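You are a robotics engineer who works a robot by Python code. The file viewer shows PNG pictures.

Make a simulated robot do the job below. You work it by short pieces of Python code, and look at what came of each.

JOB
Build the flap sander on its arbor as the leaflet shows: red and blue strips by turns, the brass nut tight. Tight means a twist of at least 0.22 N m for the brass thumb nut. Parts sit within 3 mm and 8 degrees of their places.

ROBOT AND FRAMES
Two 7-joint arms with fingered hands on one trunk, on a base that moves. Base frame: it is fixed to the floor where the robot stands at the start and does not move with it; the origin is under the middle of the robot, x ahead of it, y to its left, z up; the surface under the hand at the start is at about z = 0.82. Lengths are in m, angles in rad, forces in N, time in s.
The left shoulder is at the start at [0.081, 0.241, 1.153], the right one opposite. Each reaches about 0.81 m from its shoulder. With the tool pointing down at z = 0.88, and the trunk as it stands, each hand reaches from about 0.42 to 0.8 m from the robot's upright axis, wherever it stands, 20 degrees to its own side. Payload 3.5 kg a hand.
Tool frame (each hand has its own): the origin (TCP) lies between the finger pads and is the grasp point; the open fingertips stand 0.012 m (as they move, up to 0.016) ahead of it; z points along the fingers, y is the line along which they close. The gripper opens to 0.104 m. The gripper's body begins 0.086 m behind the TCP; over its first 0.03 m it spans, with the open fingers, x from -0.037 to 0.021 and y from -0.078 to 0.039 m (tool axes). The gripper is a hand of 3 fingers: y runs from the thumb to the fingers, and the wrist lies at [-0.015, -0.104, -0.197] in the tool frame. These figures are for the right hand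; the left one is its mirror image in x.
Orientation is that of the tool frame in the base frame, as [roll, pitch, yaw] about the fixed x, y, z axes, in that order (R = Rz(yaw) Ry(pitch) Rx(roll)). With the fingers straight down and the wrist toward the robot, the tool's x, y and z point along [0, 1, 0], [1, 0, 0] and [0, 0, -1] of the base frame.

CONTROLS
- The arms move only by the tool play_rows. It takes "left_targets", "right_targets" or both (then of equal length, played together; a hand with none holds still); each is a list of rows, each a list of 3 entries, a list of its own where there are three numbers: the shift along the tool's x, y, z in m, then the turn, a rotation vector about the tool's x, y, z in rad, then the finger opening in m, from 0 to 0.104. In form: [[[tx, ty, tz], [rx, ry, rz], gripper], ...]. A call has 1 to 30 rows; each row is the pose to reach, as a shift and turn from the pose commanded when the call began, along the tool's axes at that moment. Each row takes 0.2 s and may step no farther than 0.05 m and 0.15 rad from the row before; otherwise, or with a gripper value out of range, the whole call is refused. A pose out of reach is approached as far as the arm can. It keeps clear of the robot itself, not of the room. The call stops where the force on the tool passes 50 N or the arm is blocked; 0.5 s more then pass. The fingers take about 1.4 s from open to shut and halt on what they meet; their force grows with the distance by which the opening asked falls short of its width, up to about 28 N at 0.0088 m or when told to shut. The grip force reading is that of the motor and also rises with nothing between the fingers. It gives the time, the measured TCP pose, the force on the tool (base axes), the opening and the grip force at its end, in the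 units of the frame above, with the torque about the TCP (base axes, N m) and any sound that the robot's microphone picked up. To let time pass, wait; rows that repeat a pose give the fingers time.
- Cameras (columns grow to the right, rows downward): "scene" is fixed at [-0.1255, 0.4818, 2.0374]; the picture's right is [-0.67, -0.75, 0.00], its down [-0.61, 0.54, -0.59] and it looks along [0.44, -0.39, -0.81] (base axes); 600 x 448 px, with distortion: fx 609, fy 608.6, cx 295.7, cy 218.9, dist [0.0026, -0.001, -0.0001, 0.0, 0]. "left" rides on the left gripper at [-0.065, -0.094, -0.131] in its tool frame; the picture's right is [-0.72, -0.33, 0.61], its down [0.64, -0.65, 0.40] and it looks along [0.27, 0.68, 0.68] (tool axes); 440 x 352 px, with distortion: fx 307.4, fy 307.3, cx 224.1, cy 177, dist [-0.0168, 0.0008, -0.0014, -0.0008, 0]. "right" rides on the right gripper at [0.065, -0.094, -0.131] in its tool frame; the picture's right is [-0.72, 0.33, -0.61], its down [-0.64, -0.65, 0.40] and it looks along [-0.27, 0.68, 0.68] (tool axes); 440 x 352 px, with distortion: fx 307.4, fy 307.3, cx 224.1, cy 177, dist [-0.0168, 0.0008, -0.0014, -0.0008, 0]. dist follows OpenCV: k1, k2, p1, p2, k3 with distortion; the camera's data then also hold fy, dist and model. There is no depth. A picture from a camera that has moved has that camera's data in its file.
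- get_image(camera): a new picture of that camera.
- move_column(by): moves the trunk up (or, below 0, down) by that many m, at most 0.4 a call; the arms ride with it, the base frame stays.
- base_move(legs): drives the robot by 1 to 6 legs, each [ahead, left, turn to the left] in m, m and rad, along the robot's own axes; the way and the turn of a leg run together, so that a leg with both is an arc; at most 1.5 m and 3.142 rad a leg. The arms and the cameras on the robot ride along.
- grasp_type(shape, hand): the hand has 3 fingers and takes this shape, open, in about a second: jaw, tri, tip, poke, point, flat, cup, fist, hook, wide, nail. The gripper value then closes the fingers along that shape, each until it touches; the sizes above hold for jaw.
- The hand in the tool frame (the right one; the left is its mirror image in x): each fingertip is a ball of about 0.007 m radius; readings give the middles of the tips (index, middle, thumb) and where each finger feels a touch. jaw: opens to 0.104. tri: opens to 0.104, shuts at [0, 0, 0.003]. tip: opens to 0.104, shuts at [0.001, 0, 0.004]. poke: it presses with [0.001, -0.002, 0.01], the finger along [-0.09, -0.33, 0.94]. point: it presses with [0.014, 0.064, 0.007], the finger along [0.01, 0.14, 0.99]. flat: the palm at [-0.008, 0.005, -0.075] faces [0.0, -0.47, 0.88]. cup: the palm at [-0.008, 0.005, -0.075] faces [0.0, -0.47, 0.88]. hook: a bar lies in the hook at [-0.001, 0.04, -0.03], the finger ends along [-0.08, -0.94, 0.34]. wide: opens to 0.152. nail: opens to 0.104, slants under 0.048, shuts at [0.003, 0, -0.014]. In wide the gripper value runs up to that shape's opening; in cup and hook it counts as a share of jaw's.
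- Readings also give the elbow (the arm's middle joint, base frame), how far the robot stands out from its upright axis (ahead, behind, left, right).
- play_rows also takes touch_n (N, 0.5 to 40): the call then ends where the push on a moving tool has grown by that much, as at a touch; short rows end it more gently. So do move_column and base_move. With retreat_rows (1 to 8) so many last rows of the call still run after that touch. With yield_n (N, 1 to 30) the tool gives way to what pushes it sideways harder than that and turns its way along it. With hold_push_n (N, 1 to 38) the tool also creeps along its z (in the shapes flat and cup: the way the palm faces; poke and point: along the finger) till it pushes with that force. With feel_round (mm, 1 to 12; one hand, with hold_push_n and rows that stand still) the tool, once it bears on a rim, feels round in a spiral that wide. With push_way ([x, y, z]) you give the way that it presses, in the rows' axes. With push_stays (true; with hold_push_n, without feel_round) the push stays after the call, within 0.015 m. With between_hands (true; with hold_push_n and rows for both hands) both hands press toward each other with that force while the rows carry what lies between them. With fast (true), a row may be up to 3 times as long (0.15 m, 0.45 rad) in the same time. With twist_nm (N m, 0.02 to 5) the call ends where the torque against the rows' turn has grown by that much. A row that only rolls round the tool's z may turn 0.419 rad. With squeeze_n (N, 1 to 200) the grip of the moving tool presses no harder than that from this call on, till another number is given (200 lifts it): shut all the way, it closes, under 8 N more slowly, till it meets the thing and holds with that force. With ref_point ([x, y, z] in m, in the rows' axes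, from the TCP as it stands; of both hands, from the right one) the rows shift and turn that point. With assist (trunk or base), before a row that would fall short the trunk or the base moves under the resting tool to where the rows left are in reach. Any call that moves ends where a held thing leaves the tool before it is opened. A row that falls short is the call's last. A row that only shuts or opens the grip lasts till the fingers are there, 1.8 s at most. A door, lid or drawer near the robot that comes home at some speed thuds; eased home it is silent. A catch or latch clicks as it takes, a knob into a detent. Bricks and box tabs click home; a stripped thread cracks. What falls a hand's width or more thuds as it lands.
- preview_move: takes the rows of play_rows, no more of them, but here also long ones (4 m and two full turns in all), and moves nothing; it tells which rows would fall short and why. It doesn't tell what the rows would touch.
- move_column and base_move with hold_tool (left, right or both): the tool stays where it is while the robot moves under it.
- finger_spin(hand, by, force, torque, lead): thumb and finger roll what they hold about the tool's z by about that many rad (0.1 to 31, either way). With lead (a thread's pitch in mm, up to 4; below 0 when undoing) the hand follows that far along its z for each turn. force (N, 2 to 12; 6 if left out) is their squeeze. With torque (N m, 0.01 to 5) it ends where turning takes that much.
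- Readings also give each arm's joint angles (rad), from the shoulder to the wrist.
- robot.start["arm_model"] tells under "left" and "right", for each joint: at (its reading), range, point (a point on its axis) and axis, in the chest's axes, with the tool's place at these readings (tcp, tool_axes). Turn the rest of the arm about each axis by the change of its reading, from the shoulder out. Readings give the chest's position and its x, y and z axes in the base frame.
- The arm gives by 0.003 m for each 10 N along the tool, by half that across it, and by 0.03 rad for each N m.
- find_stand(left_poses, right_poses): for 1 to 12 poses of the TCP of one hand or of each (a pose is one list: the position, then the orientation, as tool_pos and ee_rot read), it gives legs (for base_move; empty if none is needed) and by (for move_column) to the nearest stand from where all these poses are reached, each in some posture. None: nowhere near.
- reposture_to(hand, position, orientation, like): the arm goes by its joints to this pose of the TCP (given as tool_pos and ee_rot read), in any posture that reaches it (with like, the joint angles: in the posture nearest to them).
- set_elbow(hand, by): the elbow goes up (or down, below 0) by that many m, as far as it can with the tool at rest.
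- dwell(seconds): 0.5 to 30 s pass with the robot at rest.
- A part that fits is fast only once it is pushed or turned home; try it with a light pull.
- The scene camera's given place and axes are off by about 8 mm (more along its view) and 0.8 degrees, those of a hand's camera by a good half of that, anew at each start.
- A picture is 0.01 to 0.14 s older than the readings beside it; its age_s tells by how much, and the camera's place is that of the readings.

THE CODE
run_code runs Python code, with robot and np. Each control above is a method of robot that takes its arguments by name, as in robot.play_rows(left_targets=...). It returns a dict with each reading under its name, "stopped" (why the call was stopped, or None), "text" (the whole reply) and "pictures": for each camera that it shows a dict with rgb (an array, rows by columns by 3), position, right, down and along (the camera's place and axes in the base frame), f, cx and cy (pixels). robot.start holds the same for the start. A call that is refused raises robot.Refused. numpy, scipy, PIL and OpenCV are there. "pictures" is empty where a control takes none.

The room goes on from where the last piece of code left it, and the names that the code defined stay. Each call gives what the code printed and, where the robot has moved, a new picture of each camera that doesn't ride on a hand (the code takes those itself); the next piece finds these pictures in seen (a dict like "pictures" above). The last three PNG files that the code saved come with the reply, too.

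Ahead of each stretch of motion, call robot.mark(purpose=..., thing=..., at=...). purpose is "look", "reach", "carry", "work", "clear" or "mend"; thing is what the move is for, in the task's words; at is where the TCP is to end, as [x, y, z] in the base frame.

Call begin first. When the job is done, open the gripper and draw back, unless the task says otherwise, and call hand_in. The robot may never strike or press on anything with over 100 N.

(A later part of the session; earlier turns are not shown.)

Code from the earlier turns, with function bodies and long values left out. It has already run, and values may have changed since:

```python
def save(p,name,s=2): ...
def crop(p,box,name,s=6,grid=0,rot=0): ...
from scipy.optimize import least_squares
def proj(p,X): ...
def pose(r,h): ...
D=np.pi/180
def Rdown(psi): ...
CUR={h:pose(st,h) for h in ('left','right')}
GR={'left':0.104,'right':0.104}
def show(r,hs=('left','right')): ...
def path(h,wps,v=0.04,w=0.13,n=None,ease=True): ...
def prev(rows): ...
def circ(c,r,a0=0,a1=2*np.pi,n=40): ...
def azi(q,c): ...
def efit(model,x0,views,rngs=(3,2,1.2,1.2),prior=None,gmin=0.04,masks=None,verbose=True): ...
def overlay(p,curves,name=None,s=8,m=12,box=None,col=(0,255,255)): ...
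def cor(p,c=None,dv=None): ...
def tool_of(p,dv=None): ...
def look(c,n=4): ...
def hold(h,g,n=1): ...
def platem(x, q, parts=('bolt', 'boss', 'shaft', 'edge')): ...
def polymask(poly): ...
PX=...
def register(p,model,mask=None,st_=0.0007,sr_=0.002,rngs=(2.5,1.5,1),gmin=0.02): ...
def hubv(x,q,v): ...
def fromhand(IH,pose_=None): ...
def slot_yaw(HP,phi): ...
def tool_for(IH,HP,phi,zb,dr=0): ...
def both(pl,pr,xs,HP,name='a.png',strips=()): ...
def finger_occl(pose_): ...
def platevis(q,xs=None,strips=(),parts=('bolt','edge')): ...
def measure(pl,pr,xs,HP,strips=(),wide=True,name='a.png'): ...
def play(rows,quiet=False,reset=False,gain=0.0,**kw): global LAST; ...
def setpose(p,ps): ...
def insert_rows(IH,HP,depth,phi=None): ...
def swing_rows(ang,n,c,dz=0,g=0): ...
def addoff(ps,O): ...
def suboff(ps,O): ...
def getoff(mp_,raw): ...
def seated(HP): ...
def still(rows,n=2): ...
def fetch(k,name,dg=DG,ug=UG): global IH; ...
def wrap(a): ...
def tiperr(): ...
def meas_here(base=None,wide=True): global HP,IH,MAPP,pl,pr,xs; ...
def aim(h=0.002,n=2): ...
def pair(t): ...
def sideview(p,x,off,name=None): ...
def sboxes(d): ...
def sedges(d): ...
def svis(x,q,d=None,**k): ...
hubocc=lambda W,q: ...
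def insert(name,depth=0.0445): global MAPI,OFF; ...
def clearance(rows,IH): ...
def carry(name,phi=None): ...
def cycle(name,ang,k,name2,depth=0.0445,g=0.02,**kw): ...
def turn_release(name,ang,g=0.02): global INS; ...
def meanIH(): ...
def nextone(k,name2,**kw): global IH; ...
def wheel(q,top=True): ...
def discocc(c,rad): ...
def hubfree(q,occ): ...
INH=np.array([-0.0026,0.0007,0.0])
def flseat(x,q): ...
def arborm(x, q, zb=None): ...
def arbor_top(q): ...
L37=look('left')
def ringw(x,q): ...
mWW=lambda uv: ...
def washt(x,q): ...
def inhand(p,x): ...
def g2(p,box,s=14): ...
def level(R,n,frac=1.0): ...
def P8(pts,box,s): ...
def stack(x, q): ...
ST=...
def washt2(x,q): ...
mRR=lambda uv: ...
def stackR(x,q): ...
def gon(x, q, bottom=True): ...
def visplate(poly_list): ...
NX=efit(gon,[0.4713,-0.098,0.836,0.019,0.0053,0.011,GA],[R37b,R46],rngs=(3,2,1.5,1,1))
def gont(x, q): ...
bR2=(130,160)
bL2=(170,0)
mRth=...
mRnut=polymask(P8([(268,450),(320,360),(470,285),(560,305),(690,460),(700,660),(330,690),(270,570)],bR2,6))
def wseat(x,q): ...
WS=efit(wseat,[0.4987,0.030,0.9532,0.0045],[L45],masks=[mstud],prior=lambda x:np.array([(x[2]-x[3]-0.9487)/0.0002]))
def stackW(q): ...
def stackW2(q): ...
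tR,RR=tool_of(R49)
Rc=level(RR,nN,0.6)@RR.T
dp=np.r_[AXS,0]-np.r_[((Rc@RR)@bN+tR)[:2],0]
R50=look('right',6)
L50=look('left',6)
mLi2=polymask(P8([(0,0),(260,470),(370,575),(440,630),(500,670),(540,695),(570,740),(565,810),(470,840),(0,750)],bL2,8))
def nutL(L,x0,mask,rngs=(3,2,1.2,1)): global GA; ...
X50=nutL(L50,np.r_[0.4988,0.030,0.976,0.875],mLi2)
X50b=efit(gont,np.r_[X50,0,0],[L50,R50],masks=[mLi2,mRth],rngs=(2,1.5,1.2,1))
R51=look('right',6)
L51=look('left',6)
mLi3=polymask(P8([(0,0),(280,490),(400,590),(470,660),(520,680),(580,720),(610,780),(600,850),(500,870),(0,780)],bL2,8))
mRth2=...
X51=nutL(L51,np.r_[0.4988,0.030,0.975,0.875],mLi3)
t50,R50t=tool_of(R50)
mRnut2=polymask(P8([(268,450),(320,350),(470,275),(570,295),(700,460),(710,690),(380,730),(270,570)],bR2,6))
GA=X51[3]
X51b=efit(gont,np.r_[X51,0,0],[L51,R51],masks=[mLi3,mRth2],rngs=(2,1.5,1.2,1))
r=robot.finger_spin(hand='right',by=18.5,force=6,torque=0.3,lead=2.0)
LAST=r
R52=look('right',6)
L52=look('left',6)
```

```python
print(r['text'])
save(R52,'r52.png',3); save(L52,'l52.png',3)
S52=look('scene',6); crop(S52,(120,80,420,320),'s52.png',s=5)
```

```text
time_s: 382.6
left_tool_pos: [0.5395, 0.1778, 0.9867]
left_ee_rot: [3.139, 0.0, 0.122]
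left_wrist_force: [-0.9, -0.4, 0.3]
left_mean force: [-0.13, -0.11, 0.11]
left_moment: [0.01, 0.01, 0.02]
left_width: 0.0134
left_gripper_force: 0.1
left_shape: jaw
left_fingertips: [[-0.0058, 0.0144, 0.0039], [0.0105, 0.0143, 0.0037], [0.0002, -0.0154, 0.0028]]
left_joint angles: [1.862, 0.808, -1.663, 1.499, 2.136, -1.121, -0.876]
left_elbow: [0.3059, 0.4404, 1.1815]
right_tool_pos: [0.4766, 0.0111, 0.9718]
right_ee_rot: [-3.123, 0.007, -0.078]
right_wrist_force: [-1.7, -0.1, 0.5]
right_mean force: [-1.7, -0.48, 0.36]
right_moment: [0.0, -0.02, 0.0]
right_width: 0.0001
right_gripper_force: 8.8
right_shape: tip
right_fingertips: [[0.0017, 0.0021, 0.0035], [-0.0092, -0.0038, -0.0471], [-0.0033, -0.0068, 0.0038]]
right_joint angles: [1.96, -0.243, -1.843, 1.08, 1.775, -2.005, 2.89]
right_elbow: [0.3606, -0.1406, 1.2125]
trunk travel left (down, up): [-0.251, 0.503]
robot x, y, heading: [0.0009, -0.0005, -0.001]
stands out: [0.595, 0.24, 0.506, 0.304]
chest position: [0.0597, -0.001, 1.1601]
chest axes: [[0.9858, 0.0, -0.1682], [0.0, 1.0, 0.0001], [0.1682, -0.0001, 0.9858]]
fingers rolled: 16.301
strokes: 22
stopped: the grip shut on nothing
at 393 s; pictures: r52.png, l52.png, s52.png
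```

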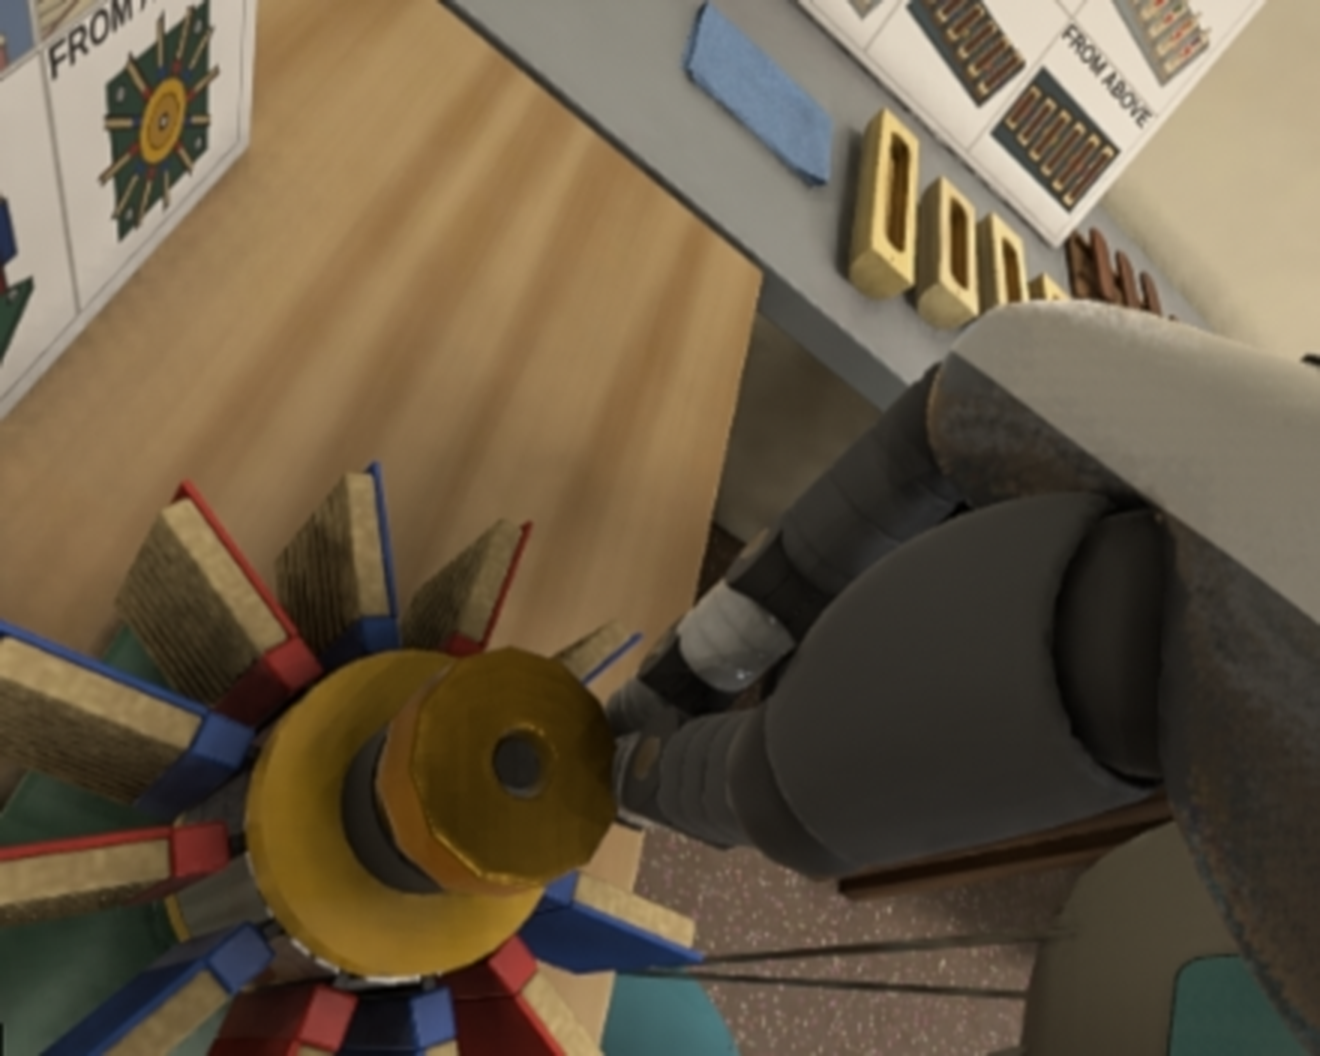

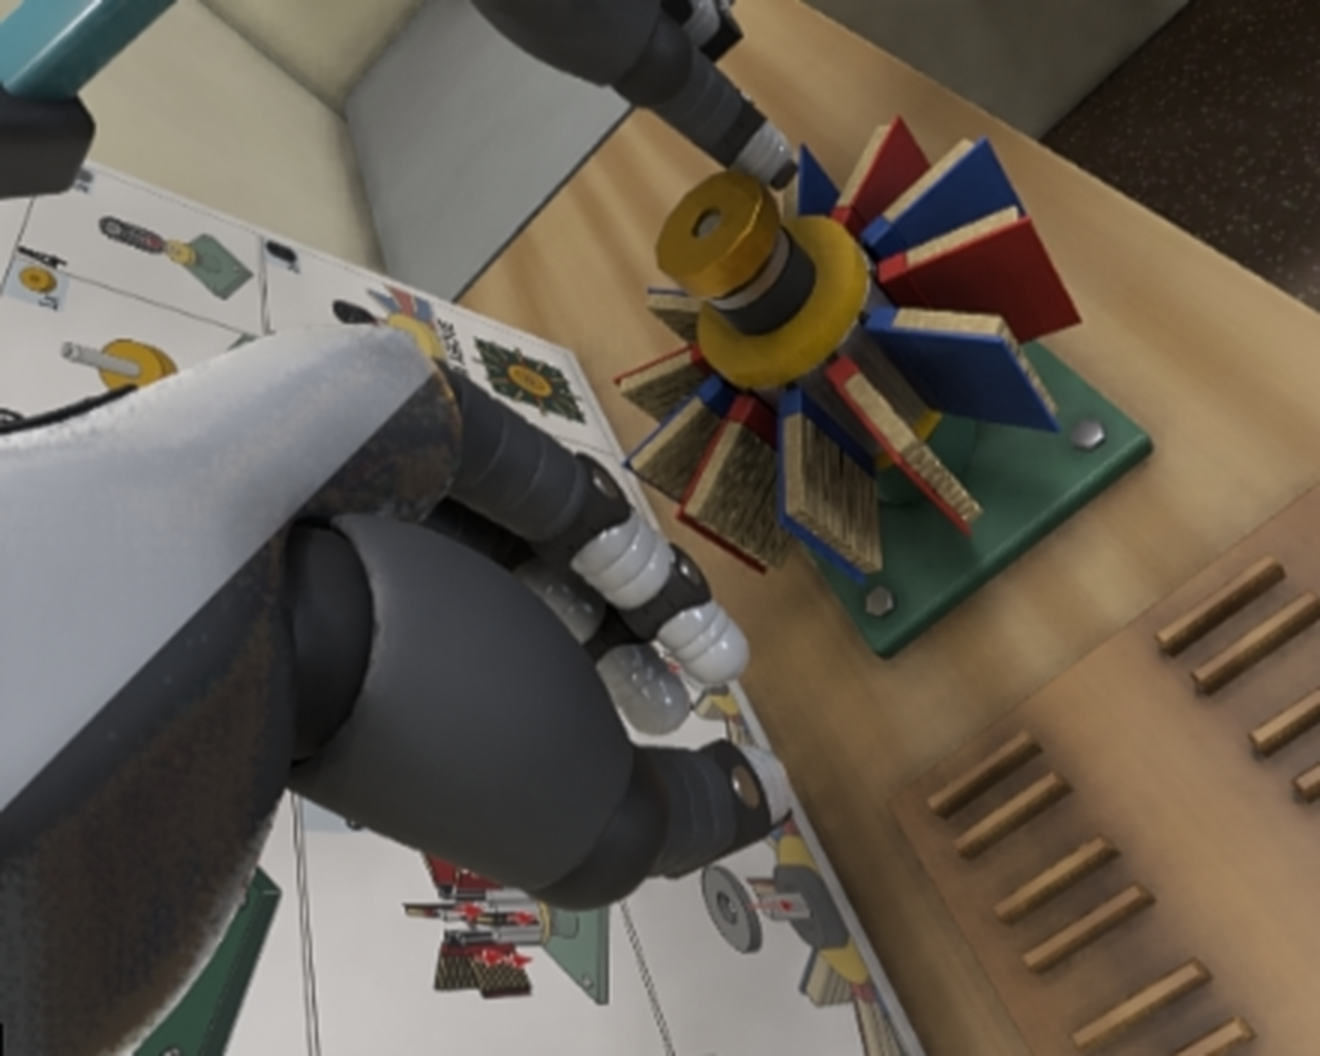

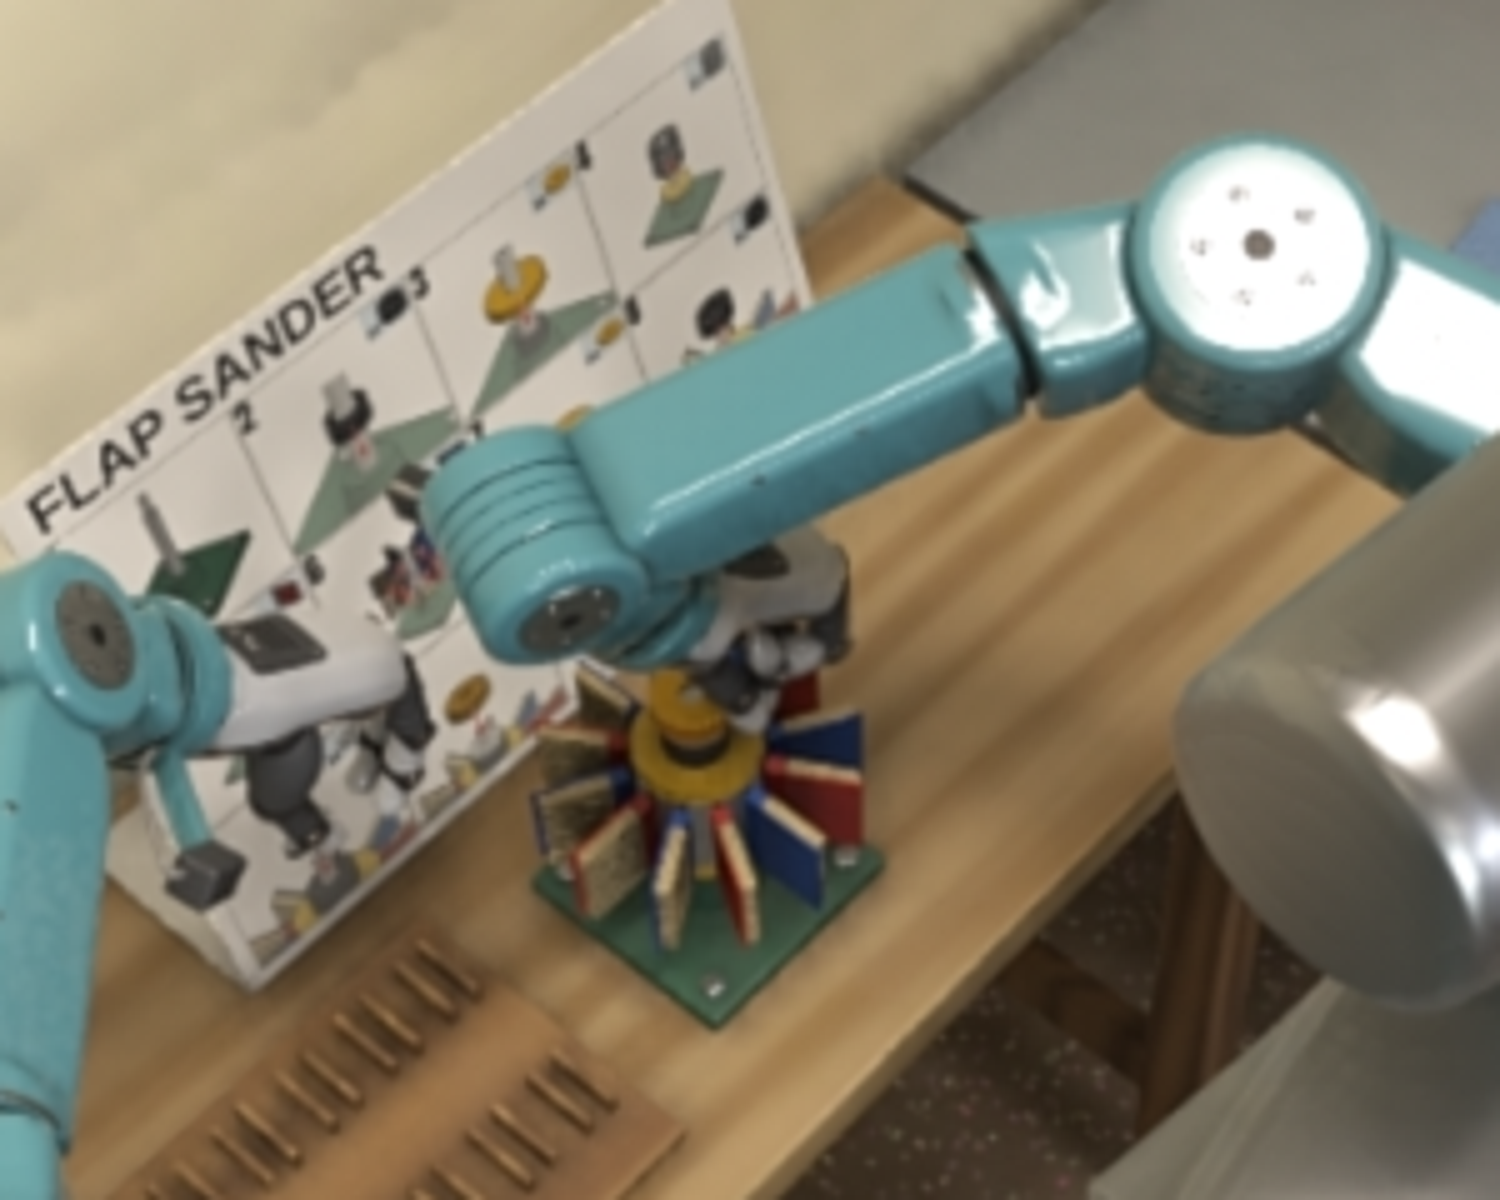

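```python
L53=look('left',6); setpose(L53,tool_of(L37))
mLt=polymask(P8([(560,430),(600,330),(780,400),(770,500),(700,510),(640,460)],bL2,8))
m52=visplate([[(350,135),(375,135),(375,158),(350,158)],[(283,190),(303,190),(303,212),(283,212)]])
for L in (L51,L52,L53):
    setpose(L,tool_of(L37))
    dv=register(L,lambda q:platem(PX,q,('bolt',)),m52,st_=0.0005,sr_=0.001,rngs=(1.5,1))
    print('  rel L37',(tool_of(L)[0]-tool_of(L37)[0])*1e3)
    setpose(L,tool_of(L37))
X52=nutL(L52,np.r_[0.4988,0.030,0.970,0.875],mLt)
X53=nutL(L53,np.r_[0.4988,0.030,0.970,0.875],mLt)
ST2=efit(stack,ST,[L53],masks=[polymask(P8([(380,660),(470,500),(600,440),(770,420),(770,590),(730,640),(690,720),(560,810),(480,800)],bL2,8))],prior=lambda x:np.r_[(x[1]-ST[1])/0.0002,(x[3:]-ST[3:])/0.0002])
GA=X53[3]
a=overlay(L53,gont(np.r_[X53,0,0],cor(L53))+stackW(cor(L53))+wseat(WS,cor(L53)),'ovl.png',s=11,box=(205,35,305,140))
```

```text
register left [-0.06  0.02  0.04 -0.01  0.13  0.09] sd [0.24 0.32 0.41 0.95 0.95 0.96] n 36
  rel L37 [-0.0582  0.0182  0.0369]
register left [-0.21 -0.02  0.13 -0.07  0.23  0.01] sd [0.23 0.31 0.41 0.95 0.95 0.96] n 36
  rel L37 [-0.2124 -0.0209  0.1257]
register left [-0.05 -0.02  0.04 -0.04  0.16  0.15] sd [0.24 0.32 0.41 0.95 0.95 0.96] n 36
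  rel L37 [-0.0493 -0.0203  0.0433]
[0.4988 0.03   0.9698] 24.1
[0.4988 0.03   0.9698] 1.4
[0.4988 0.03   0.9698] 5.3
[0.4986 0.03   0.9699] 25.8
[0.4986 0.03   0.9699] 3.1
[0.4985 0.03   0.9699] 4.3
fit [0.4987 0.0296 0.9344 0.4987 0.0296 0.9493 0.0157] n 75 mad 0.12
at 394 s; pictures: ovl.png
```

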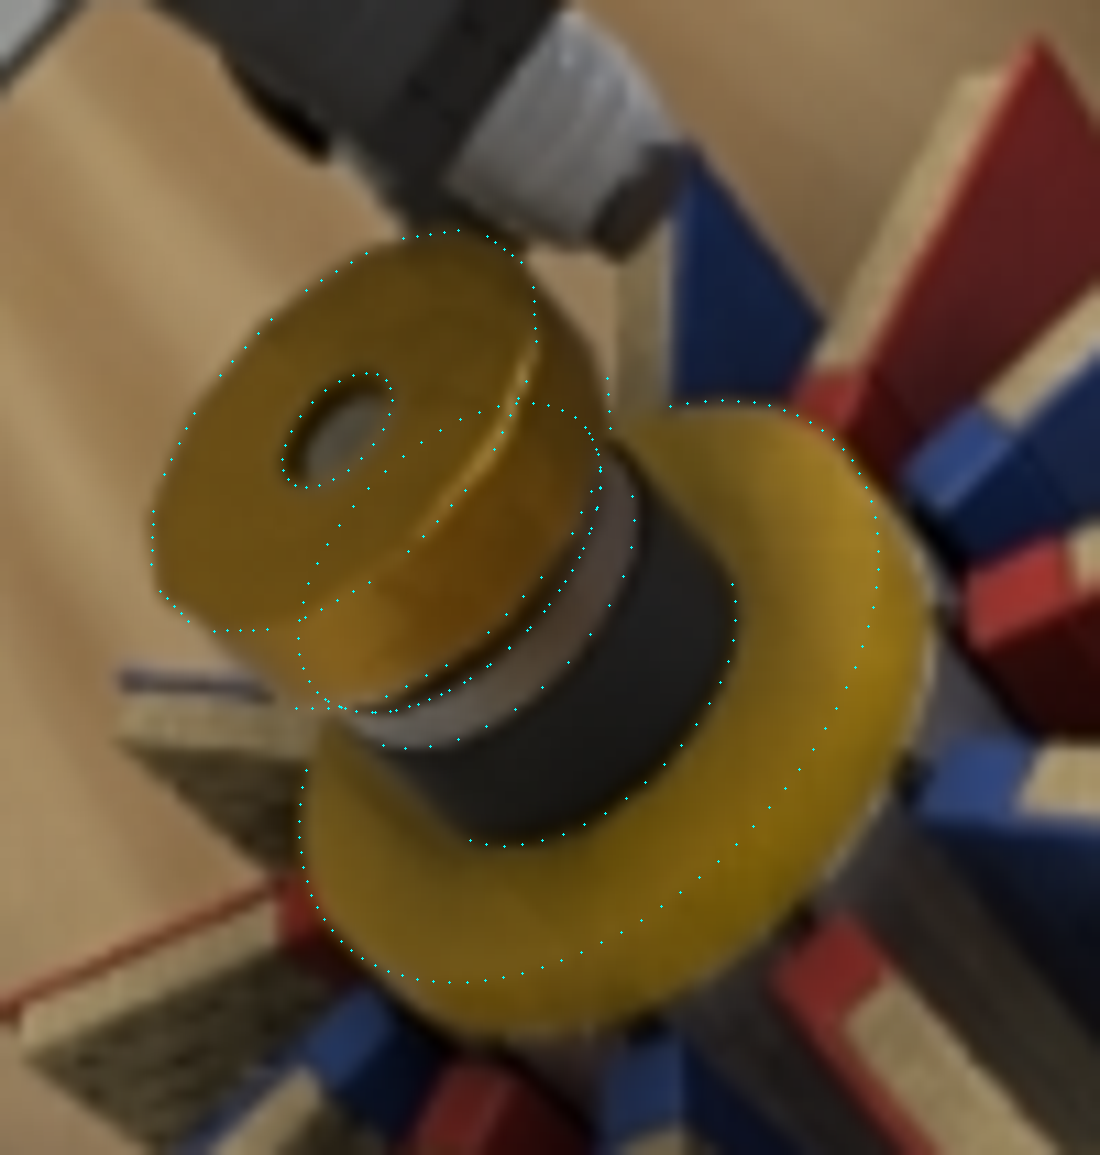

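```python
R53=look('right',6); R53['dv']=np.zeros(6)
mR53=polymask([(203,236),(215,222),(228,205),(260,165),(320,115),(440,100),(440,280),(280,296),(240,284),(206,276)])
mRn53=polymask([(122,255),(135,228),(150,214),(175,213),(200,228),(208,255),(200,285),(170,302),(140,292),(125,272)])
def stackF(q):
    c=ST[:3];a=azi(q,c); return [circ(c,0.0292,n=90),circ([ST[3],ST[4],c[2]],ST[6],a-1.3,a+1.3,20)]
dv=register(R53,stackF,lambda uv:mR53(uv)*mRn53(uv),st_=0.0015,sr_=0.003,rngs=(3,2,1.2,1),gmin=0.01)
print(tool_of(R53)[0])
for a0 in (0,10,20):
    GA=a0*D
    x=efit(lambda x,q:gont(np.r_[x,0,0],q),np.r_[0.4987,0.030,0.9698,GA],[R53,L53],masks=[mR53,mLt],rngs=(3,2,1.2,1),gmin=0.015); print(x[3]/D)
    if a0==0: X53=x
GA=X53[3]
q=dict(R53); q['rgb']=(255*(R53['rgb']/255.)**0.7).astype(np.uint8)
overlay(q,gont(np.r_[X53,0,0],cor(R53))+stackF(cor(R53)),'ovr.png',s=9,box=(75,200,230,335))
```

```text
register right [ 1.   -1.01 -0.12  0.04 -0.32 -0.16] sd [0.19 0.2  0.68 2.97 2.97 3.  ] n 49
[0.4776 0.0101 0.9717]
fit [0.4987 0.0293 0.9696 0.0278] n 115 mad 0.23
1.592510086388893
fit [0.4986 0.0296 0.9697 0.1905] n 115 mad 0.28
10.916360310145913
fit [0.4986 0.0295 0.9697 0.3901] n 121 mad 0.28
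22.349110720395004
at 394 s; pictures: ovr.png
```

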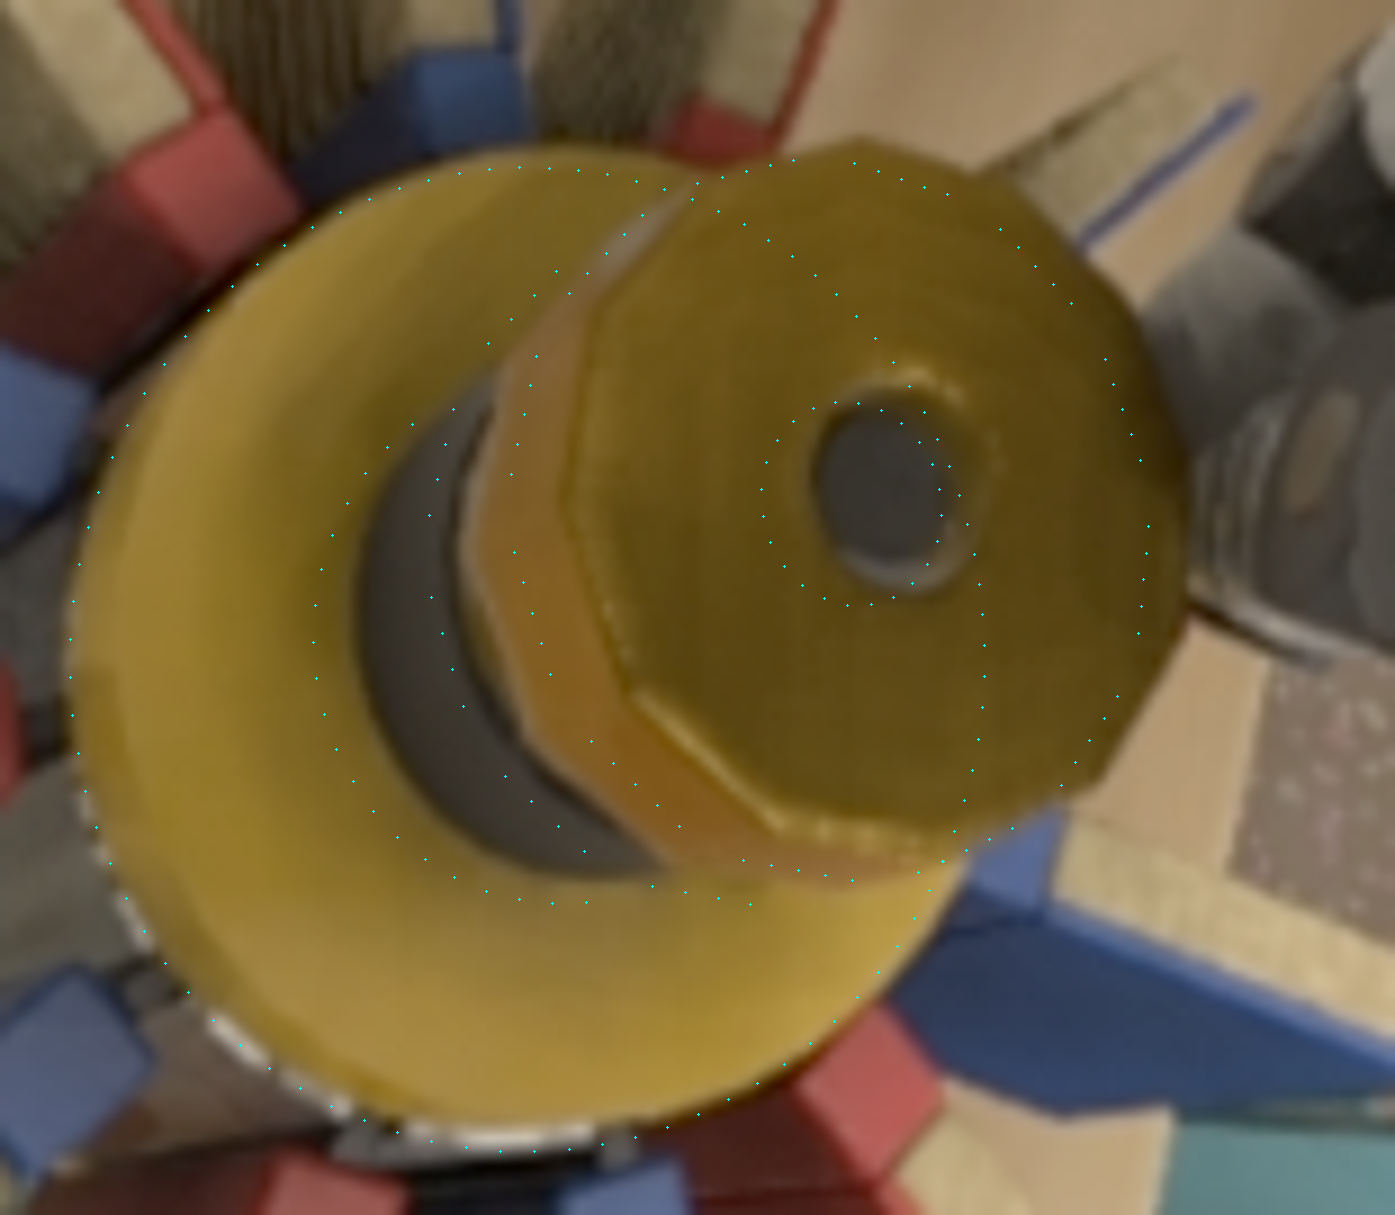

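```python
V=np.array([(860,137),(1010,178),(1130,300),(1190,470),(1185,630),(1100,785),(950,850),(780,830),(635,695),(565,500),(590,320),(700,180)])/9+[75,200]-0.5
def f(x):
    q=cor(R53,None,np.r_[x[:3],0,0,0]); a=x[3]-np.arange(12)*np.pi/6
    X=np.c_[0.4987+NX[3]*np.cos(a),0.030+NX[3]*np.sin(a),np.full(12,0.9698)]
    return np.r_[(proj(q,X)-V).ravel(),x[:3]/0.003]
sol=min((least_squares(f,[0,0,0,a0],x_scale=[1e-3]*3+[.1]) for a0 in np.arange(0,6.3,0.8)),key=lambda s:s.cost)
print(sol.x[:3]*1e3,sol.x[3]/D%30,np.abs(sol.fun).mean())
R53['dv']=np.r_[sol.x[:3],0,0,0]; print(tool_of(R53)[0])
GA=sol.x[3]%(np.pi/6); X53=np.r_[0.4987,0.030,0.9698,GA]
q=dict(R53); q['rgb']=(255*(R53['rgb']/255.)**0.7).astype(np.uint8)
overlay(q,gont(np.r_[X53,0,0],cor(R53))+stackF(cor(R53)),'ovr.png',s=9,box=(75,200,230,335))
try: print('INH',INH)
except Exception as e: print(e)
```

```text
[3.0171 2.1629 0.0412] 3.9097815416045023 0.3961049094069024
[0.4796 0.0133 0.9718]
INH [-0.0026  0.0007  0.    ]
at 394 s; pictures: ovr.png
```

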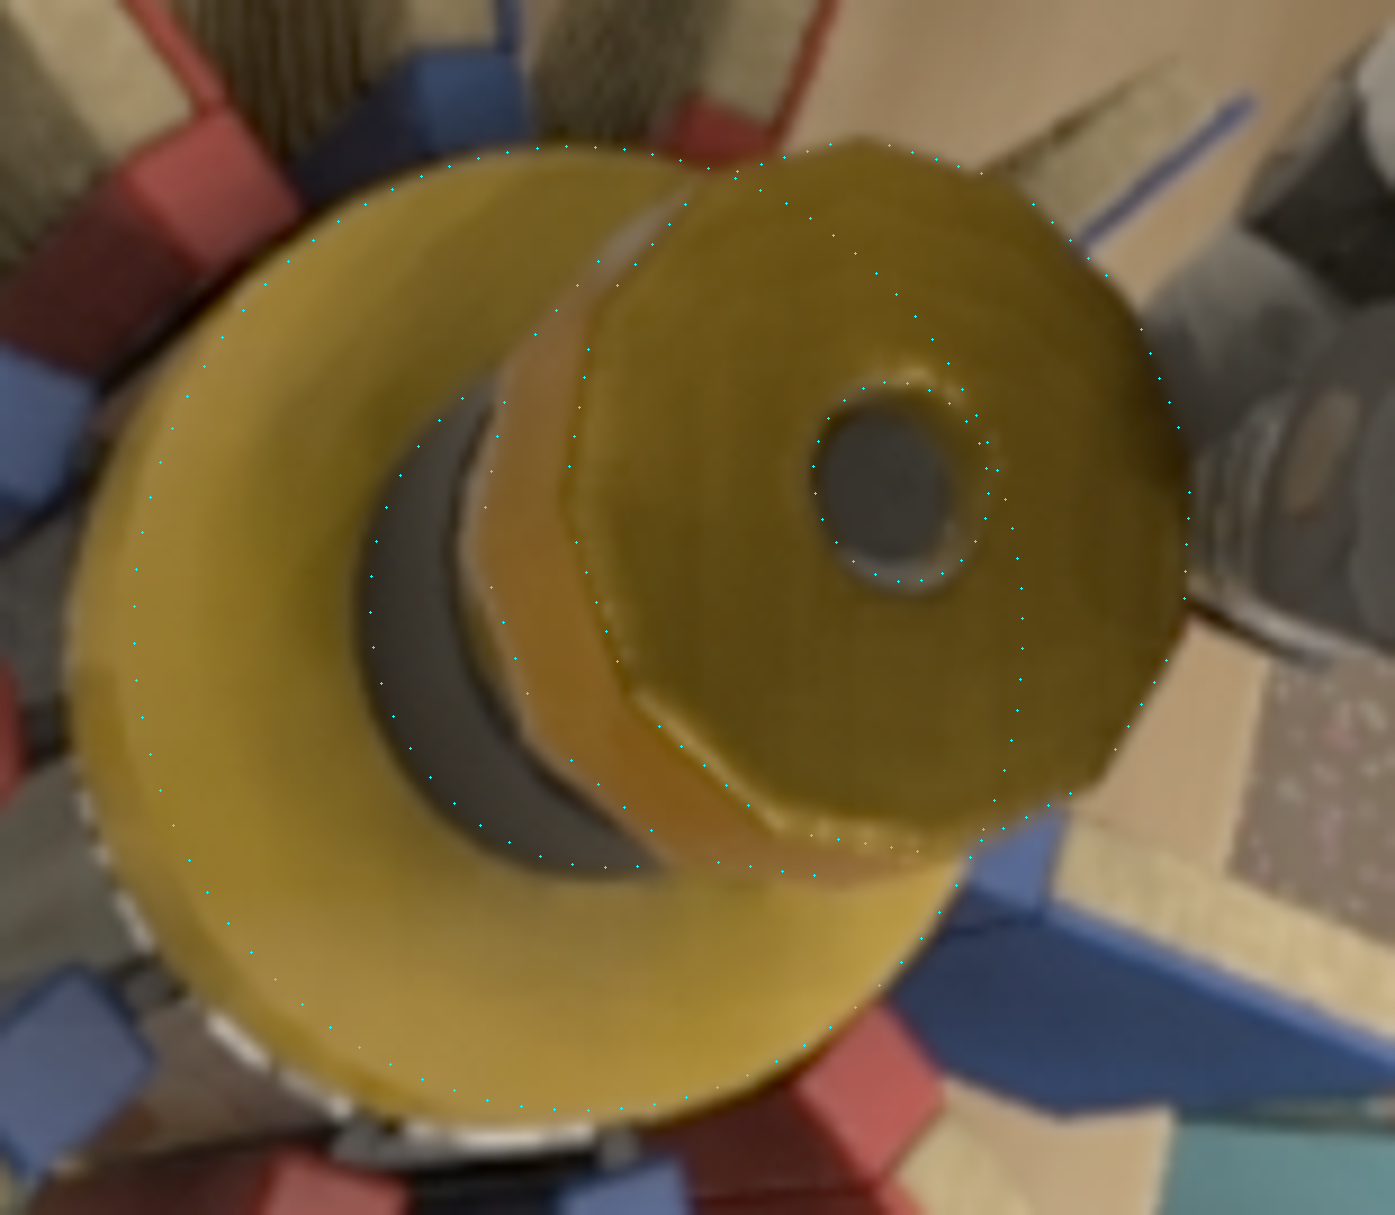

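```python
_=prev({'right':hold('right',0.0,1)})
CUR['right']=pose(LAST,'right'); GR['right']=0.0
t,R=CUR['right']; print([np.round(t+R@np.array(f),4) for f in LAST['right_fingertips']])
Rj=Rdown(49*D)
pJ=np.array([0.4987,0.030,0.9680])-Rj@np.array([-0.0015,0,0])
wps=[(t+[-0.005,-0.003,0.004],None,0.0),(t+[-0.005,-0.006,0.028],Rdown(-82*D),0.01),([0.480,0.010,1.005],Rdown(-30*D),0.05),([0.494,0.025,1.003],Rdown(25*D),0.08),([pJ[0],pJ[1],0.998],Rj,0.095)]
rows=path('right',wps,v=0.014,w=0.14); print(len(rows)); _=prev({'right':rows})
```

```text
every row is in reach
right fingertips at the last pose, as now bent (base frame): [[0.479, 0.008, 0.967], [0.469, 0.015, 1.023], [0.472, 0.017, 0.968]]
[array([0.4781, 0.0089, 0.9682]), array([0.468 , 0.0147, 1.019 ]), array([0.4738, 0.0182, 0.9682])]
22
every row is in reach
right fingertips at the last pose, as now bent (base frame): [[0.499, 0.035, 0.993], [0.502, 0.022, 1.049], [0.499, 0.024, 0.994]]
at 394 s; pictures: scene
```

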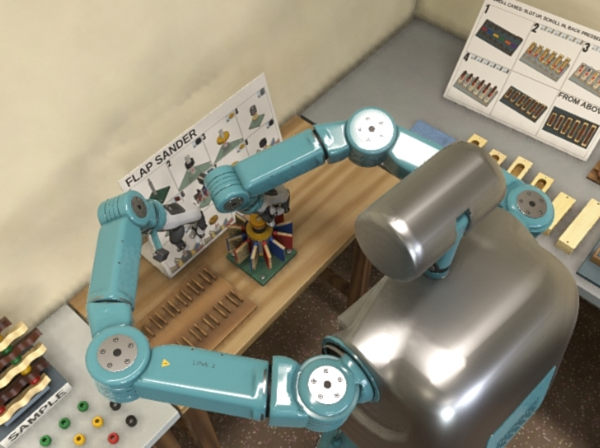

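```python
robot.mark(purpose='mend',thing='brass thumb nut',at=pJ.round(4).tolist())
r=play({'right':rows})
r=robot.grasp_type(shape='jaw',hand='right'); LAST=r; GR['right']=0.104; show(r,('right',)); print(r['right_fingertips'],r['right_joint angles'],r['right_elbow'])
R54=look('right',6); L54=look('left',6); setpose(L54,tool_of(L37))
crop(R54,(80,160,300,352),'r42.png',s=6); crop(L54,(170,0,310,140),'l42.png',s=8)
```

```text
right meas-pred mm [ 0.8  0.1 -0.6] mrad [ 0.4 -0.4 -1. ] CUR [0.4976 0.031  0.998 ]
t 399.1 stopped None
  right [0.4984 0.0311 0.9974] psi 48.9 z [ 0.0004  0.0004 -1.    ] F [-0.5, 0.3, -0.6] M [-0.02, 0.0, -0.02] w 0.0903 g 0.0
   right joints allow a turn about the tool's z of: [2.443, -1.92]
t 400.0 stopped None
  right [0.4985 0.031  0.9974] psi 48.9 z [ 0.0019 -0.0009 -1.    ] F [0.4, 0.2, 0.2] M [-0.05, -0.01, 0.03] w 0.0966 g 0.0
[[0.0053, 0.0538, 0.0038], [-0.0107, 0.053, 0.0042], [0.0001, -0.0586, 0.0022]] [2.0, 0.377, -1.738, 1.801, 1.389, -0.915, 0.695] [0.3605, -0.3241, 1.2213]
at 406 s; pictures: scene, r42.png, l42.png
```

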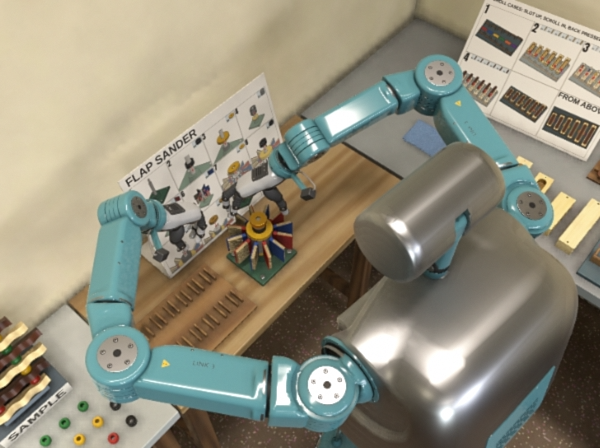

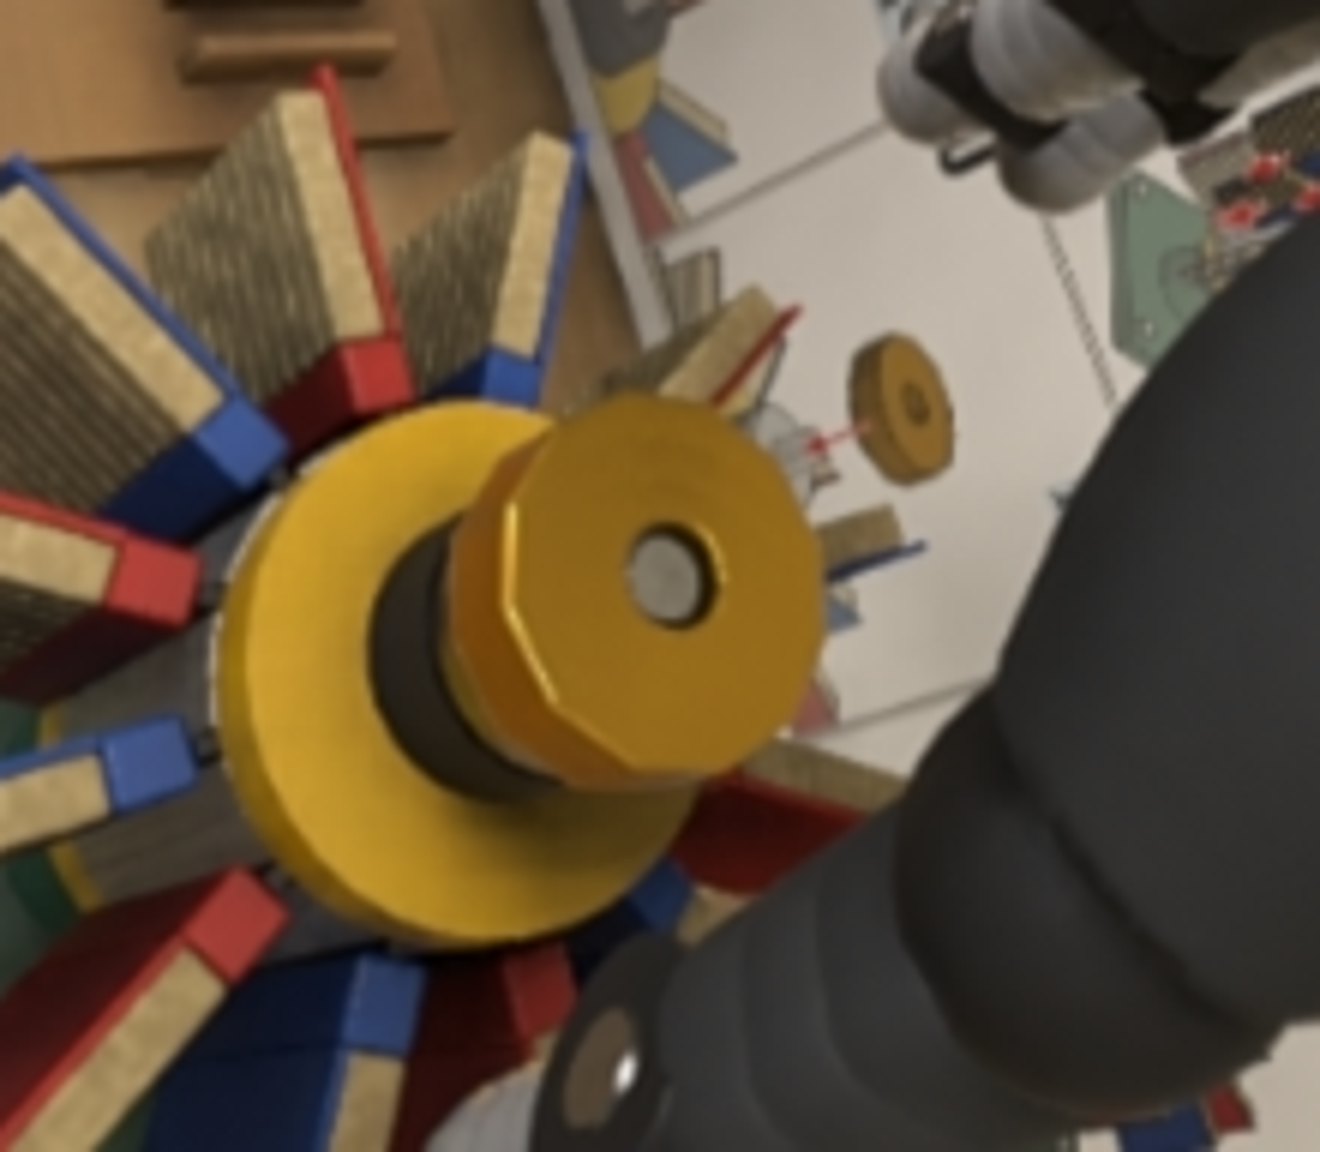

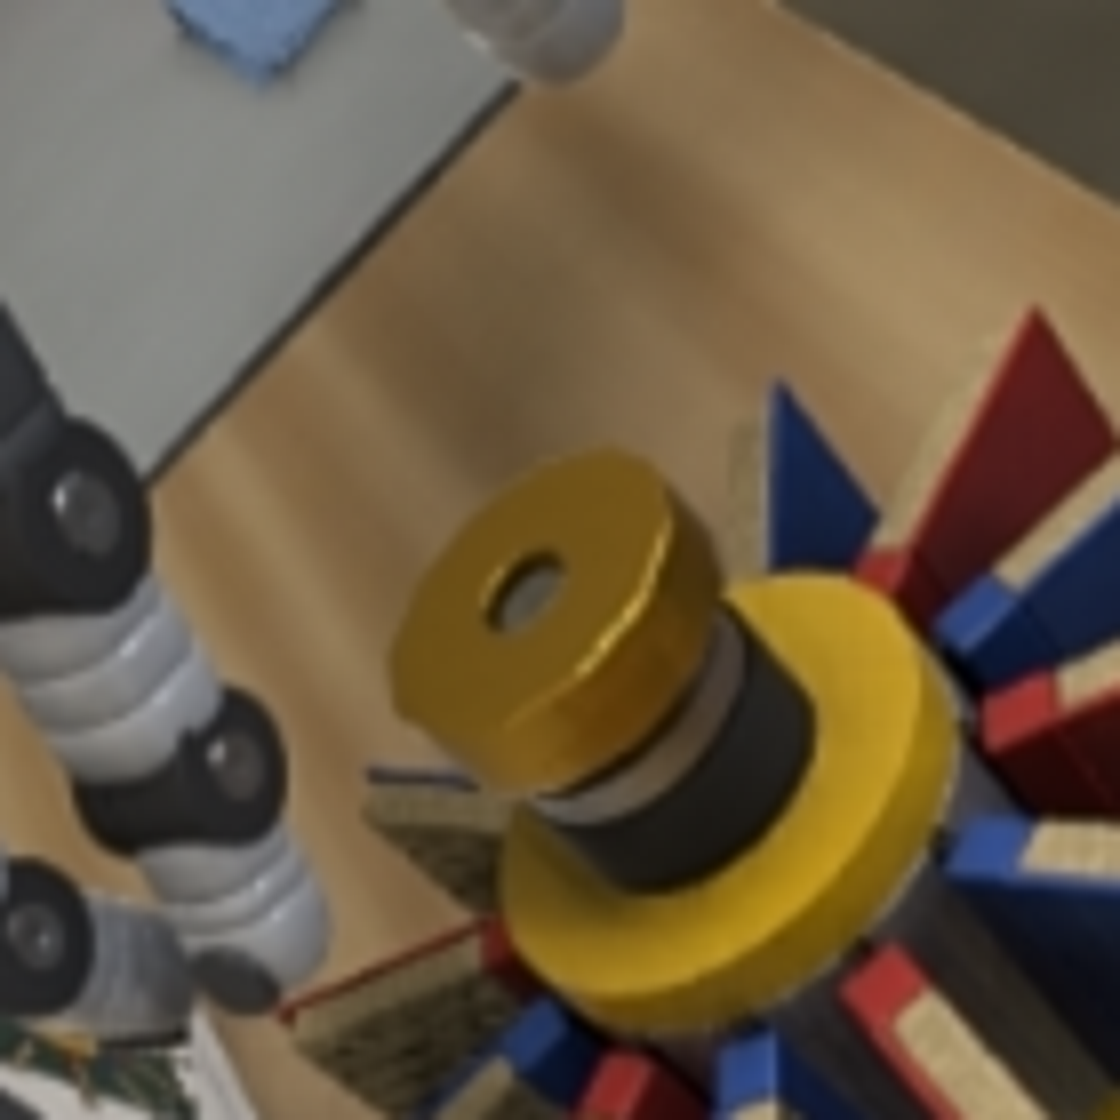

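```python
mn54=polymask(P8([(440,550),(520,440),(620,385),(730,390),(830,520),(830,690),(740,790),(580,800),(440,680)],(80,160),6))
mt54=polymask(P8([(420,1152),(540,1040),(640,930),(890,800),(1000,680),(1320,200),(1320,1152)],(80,160),6))
GA=X53[3]
def both54(q): return gont(np.r_[X53,0,0],q)
R54['dv']=np.zeros(6)
dv=register(R54,both54,mt54,st_=0.0015,sr_=0.003,rngs=(3,3,2,1.2,1))
tR,RR=tool_of(R54); print(tR,tR-CUR['right'][0])
X54=efit(gont,np.r_[X53,0,0],[L54,R54],masks=[None,mt54],rngs=(2,1.5,1.2,1)); print(X54[3:]/D)
overlay(R54,gont(X54,cor(R54))+stackF(cor(R54)),'ovr.png',s=10,box=(105,210,230,330))
```

```text
register right [-0.96 -0.45 -0.82  0.85  0.05  0.18] sd [0.28 0.12 0.43 2.9  2.85 2.98] n 101
[0.4975 0.0306 0.9966] [-0.     -0.0004 -0.0014]
fit [ 0.4987  0.03    0.9699  0.0499 -0.0088 -0.003 ] n 179 mad 0.13
[ 2.8579 -0.5049 -0.1696]
at 406 s; pictures: ovr.png
```

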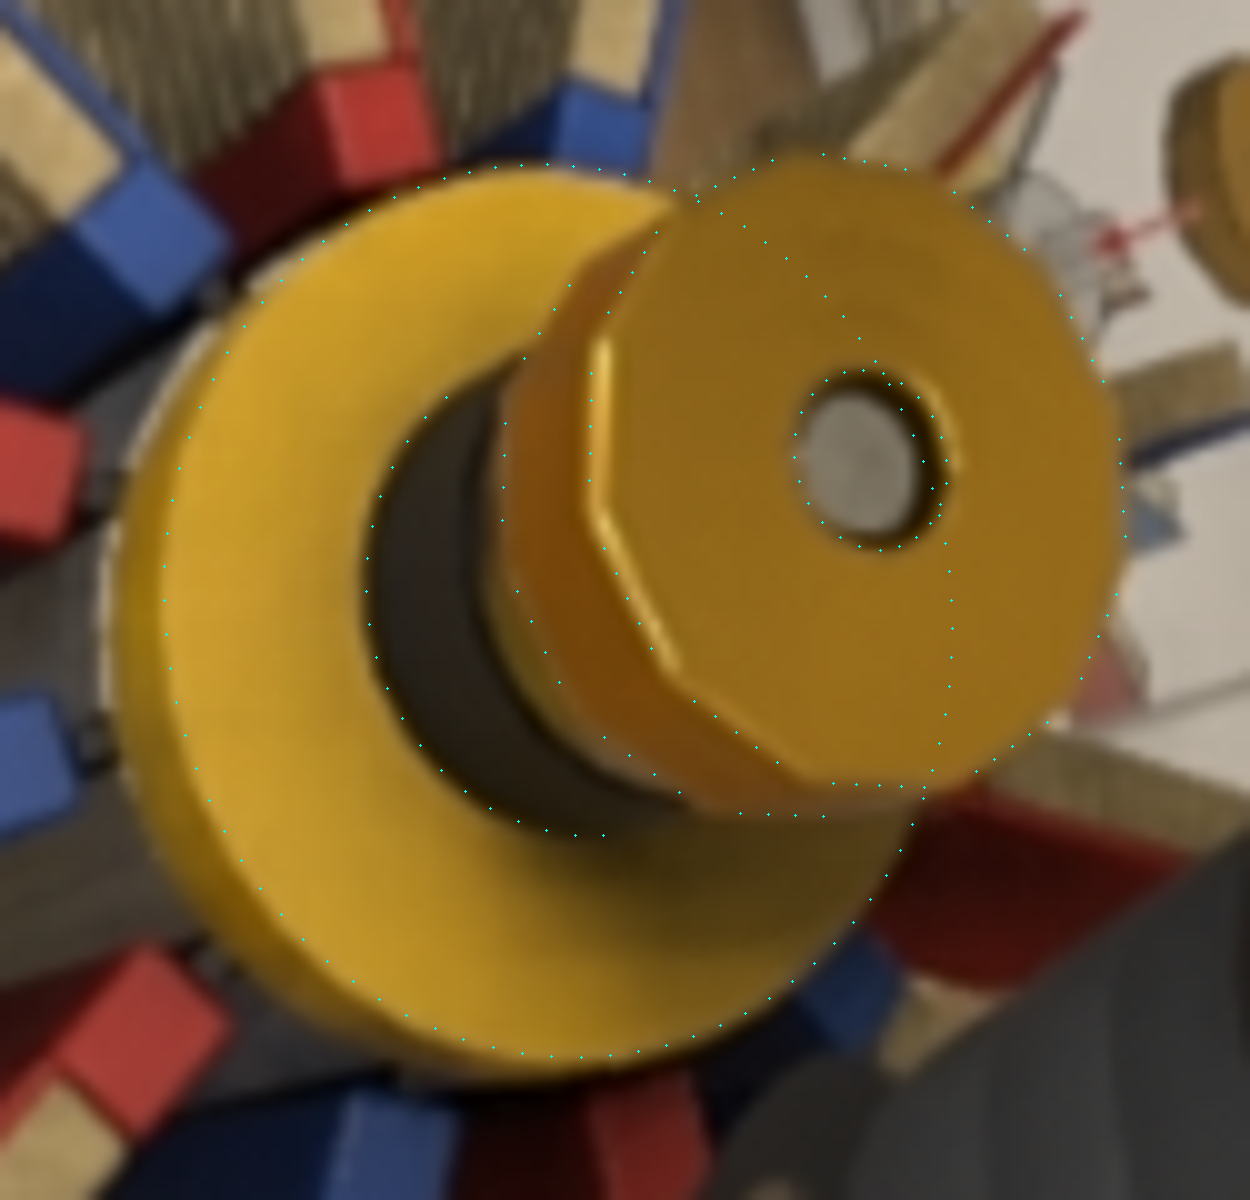

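```python
CUR['right']=(tR.copy(),RR.copy())
cJ=np.array([-0.002,0.0,0.0]); Rj=Rdown(48.5*D)
pJ=np.array([0.4987,0.030,0.9680])-Rj@cJ
robot.mark(purpose='reach',thing='brass thumb nut',at=pJ.round(4).tolist())
rows=path('right',[(pJ+[0,0,0.012],Rj,0.062),(pJ,Rj,0.050)],v=0.008); print(len(rows))
r=play({'right':still(rows,1)}); print(r['right_fingertips'])
r=play({'right':hold('right',0.0,3)},squeeze_n=25); print(r['right_fingertips'])
R55=look('right',6); L55=look('left',6); setpose(L55,tool_of(L37))
crop(R55,(130,160,300,340),'r42.png',s=6); crop(L55,(170,0,310,140),'l42.png',s=8)
```

```text
5
right meas-pred mm [-0.   0.6  0. ] mrad [-0.2 -1.1 -1.3] CUR [0.4972 0.0313 0.968 ]
t 407.9 stopped None
  right [0.4972 0.0319 0.968 ] psi 48.4 z [ 0.0011 -0.0002 -1.    ] F [-0.1, -0.7, 0.8] M [0.0, 0.0, -0.01] w 0.0493 g 0.0
   right joints allow a turn about the tool's z of: [2.443, -1.92]
[[0.0063, 0.0315, 0.004], [-0.011, 0.0321, 0.0035], [0.0002, -0.0336, 0.002]]
right meas-pred mm [-0.2  1.8  0.7] mrad [-0.2 -1.1  0.7] CUR [0.4972 0.0313 0.968 ]
t 410.0 stopped None
  right [0.497  0.0331 0.9687] psi 48.5 z [ 0.0011 -0.0002 -1.    ] F [-0.1, -0.2, -0.1] M [-0.02, 0.04, 0.07] w 0.0283 g 24.8
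   left_mean force: [-0.03, -0.02, 0.05] | right_mean force: [-0.37, 0.25, 0.06] | right_touch: [[0.0042, 0.0164, 0.0027], [-0.0093, 0.0159, 0.0025], [0.0004, -0.0201, 0.0031]] | right joints allow a turn about the tool's z of: [2.443, -1.92]
[[0.006, 0.0205, 0.0033], [-0.0117, 0.0201, 0.0032], [0.0, -0.0241, 0.0032]]
at 410 s; pictures: scene, r42.png, l42.png
```

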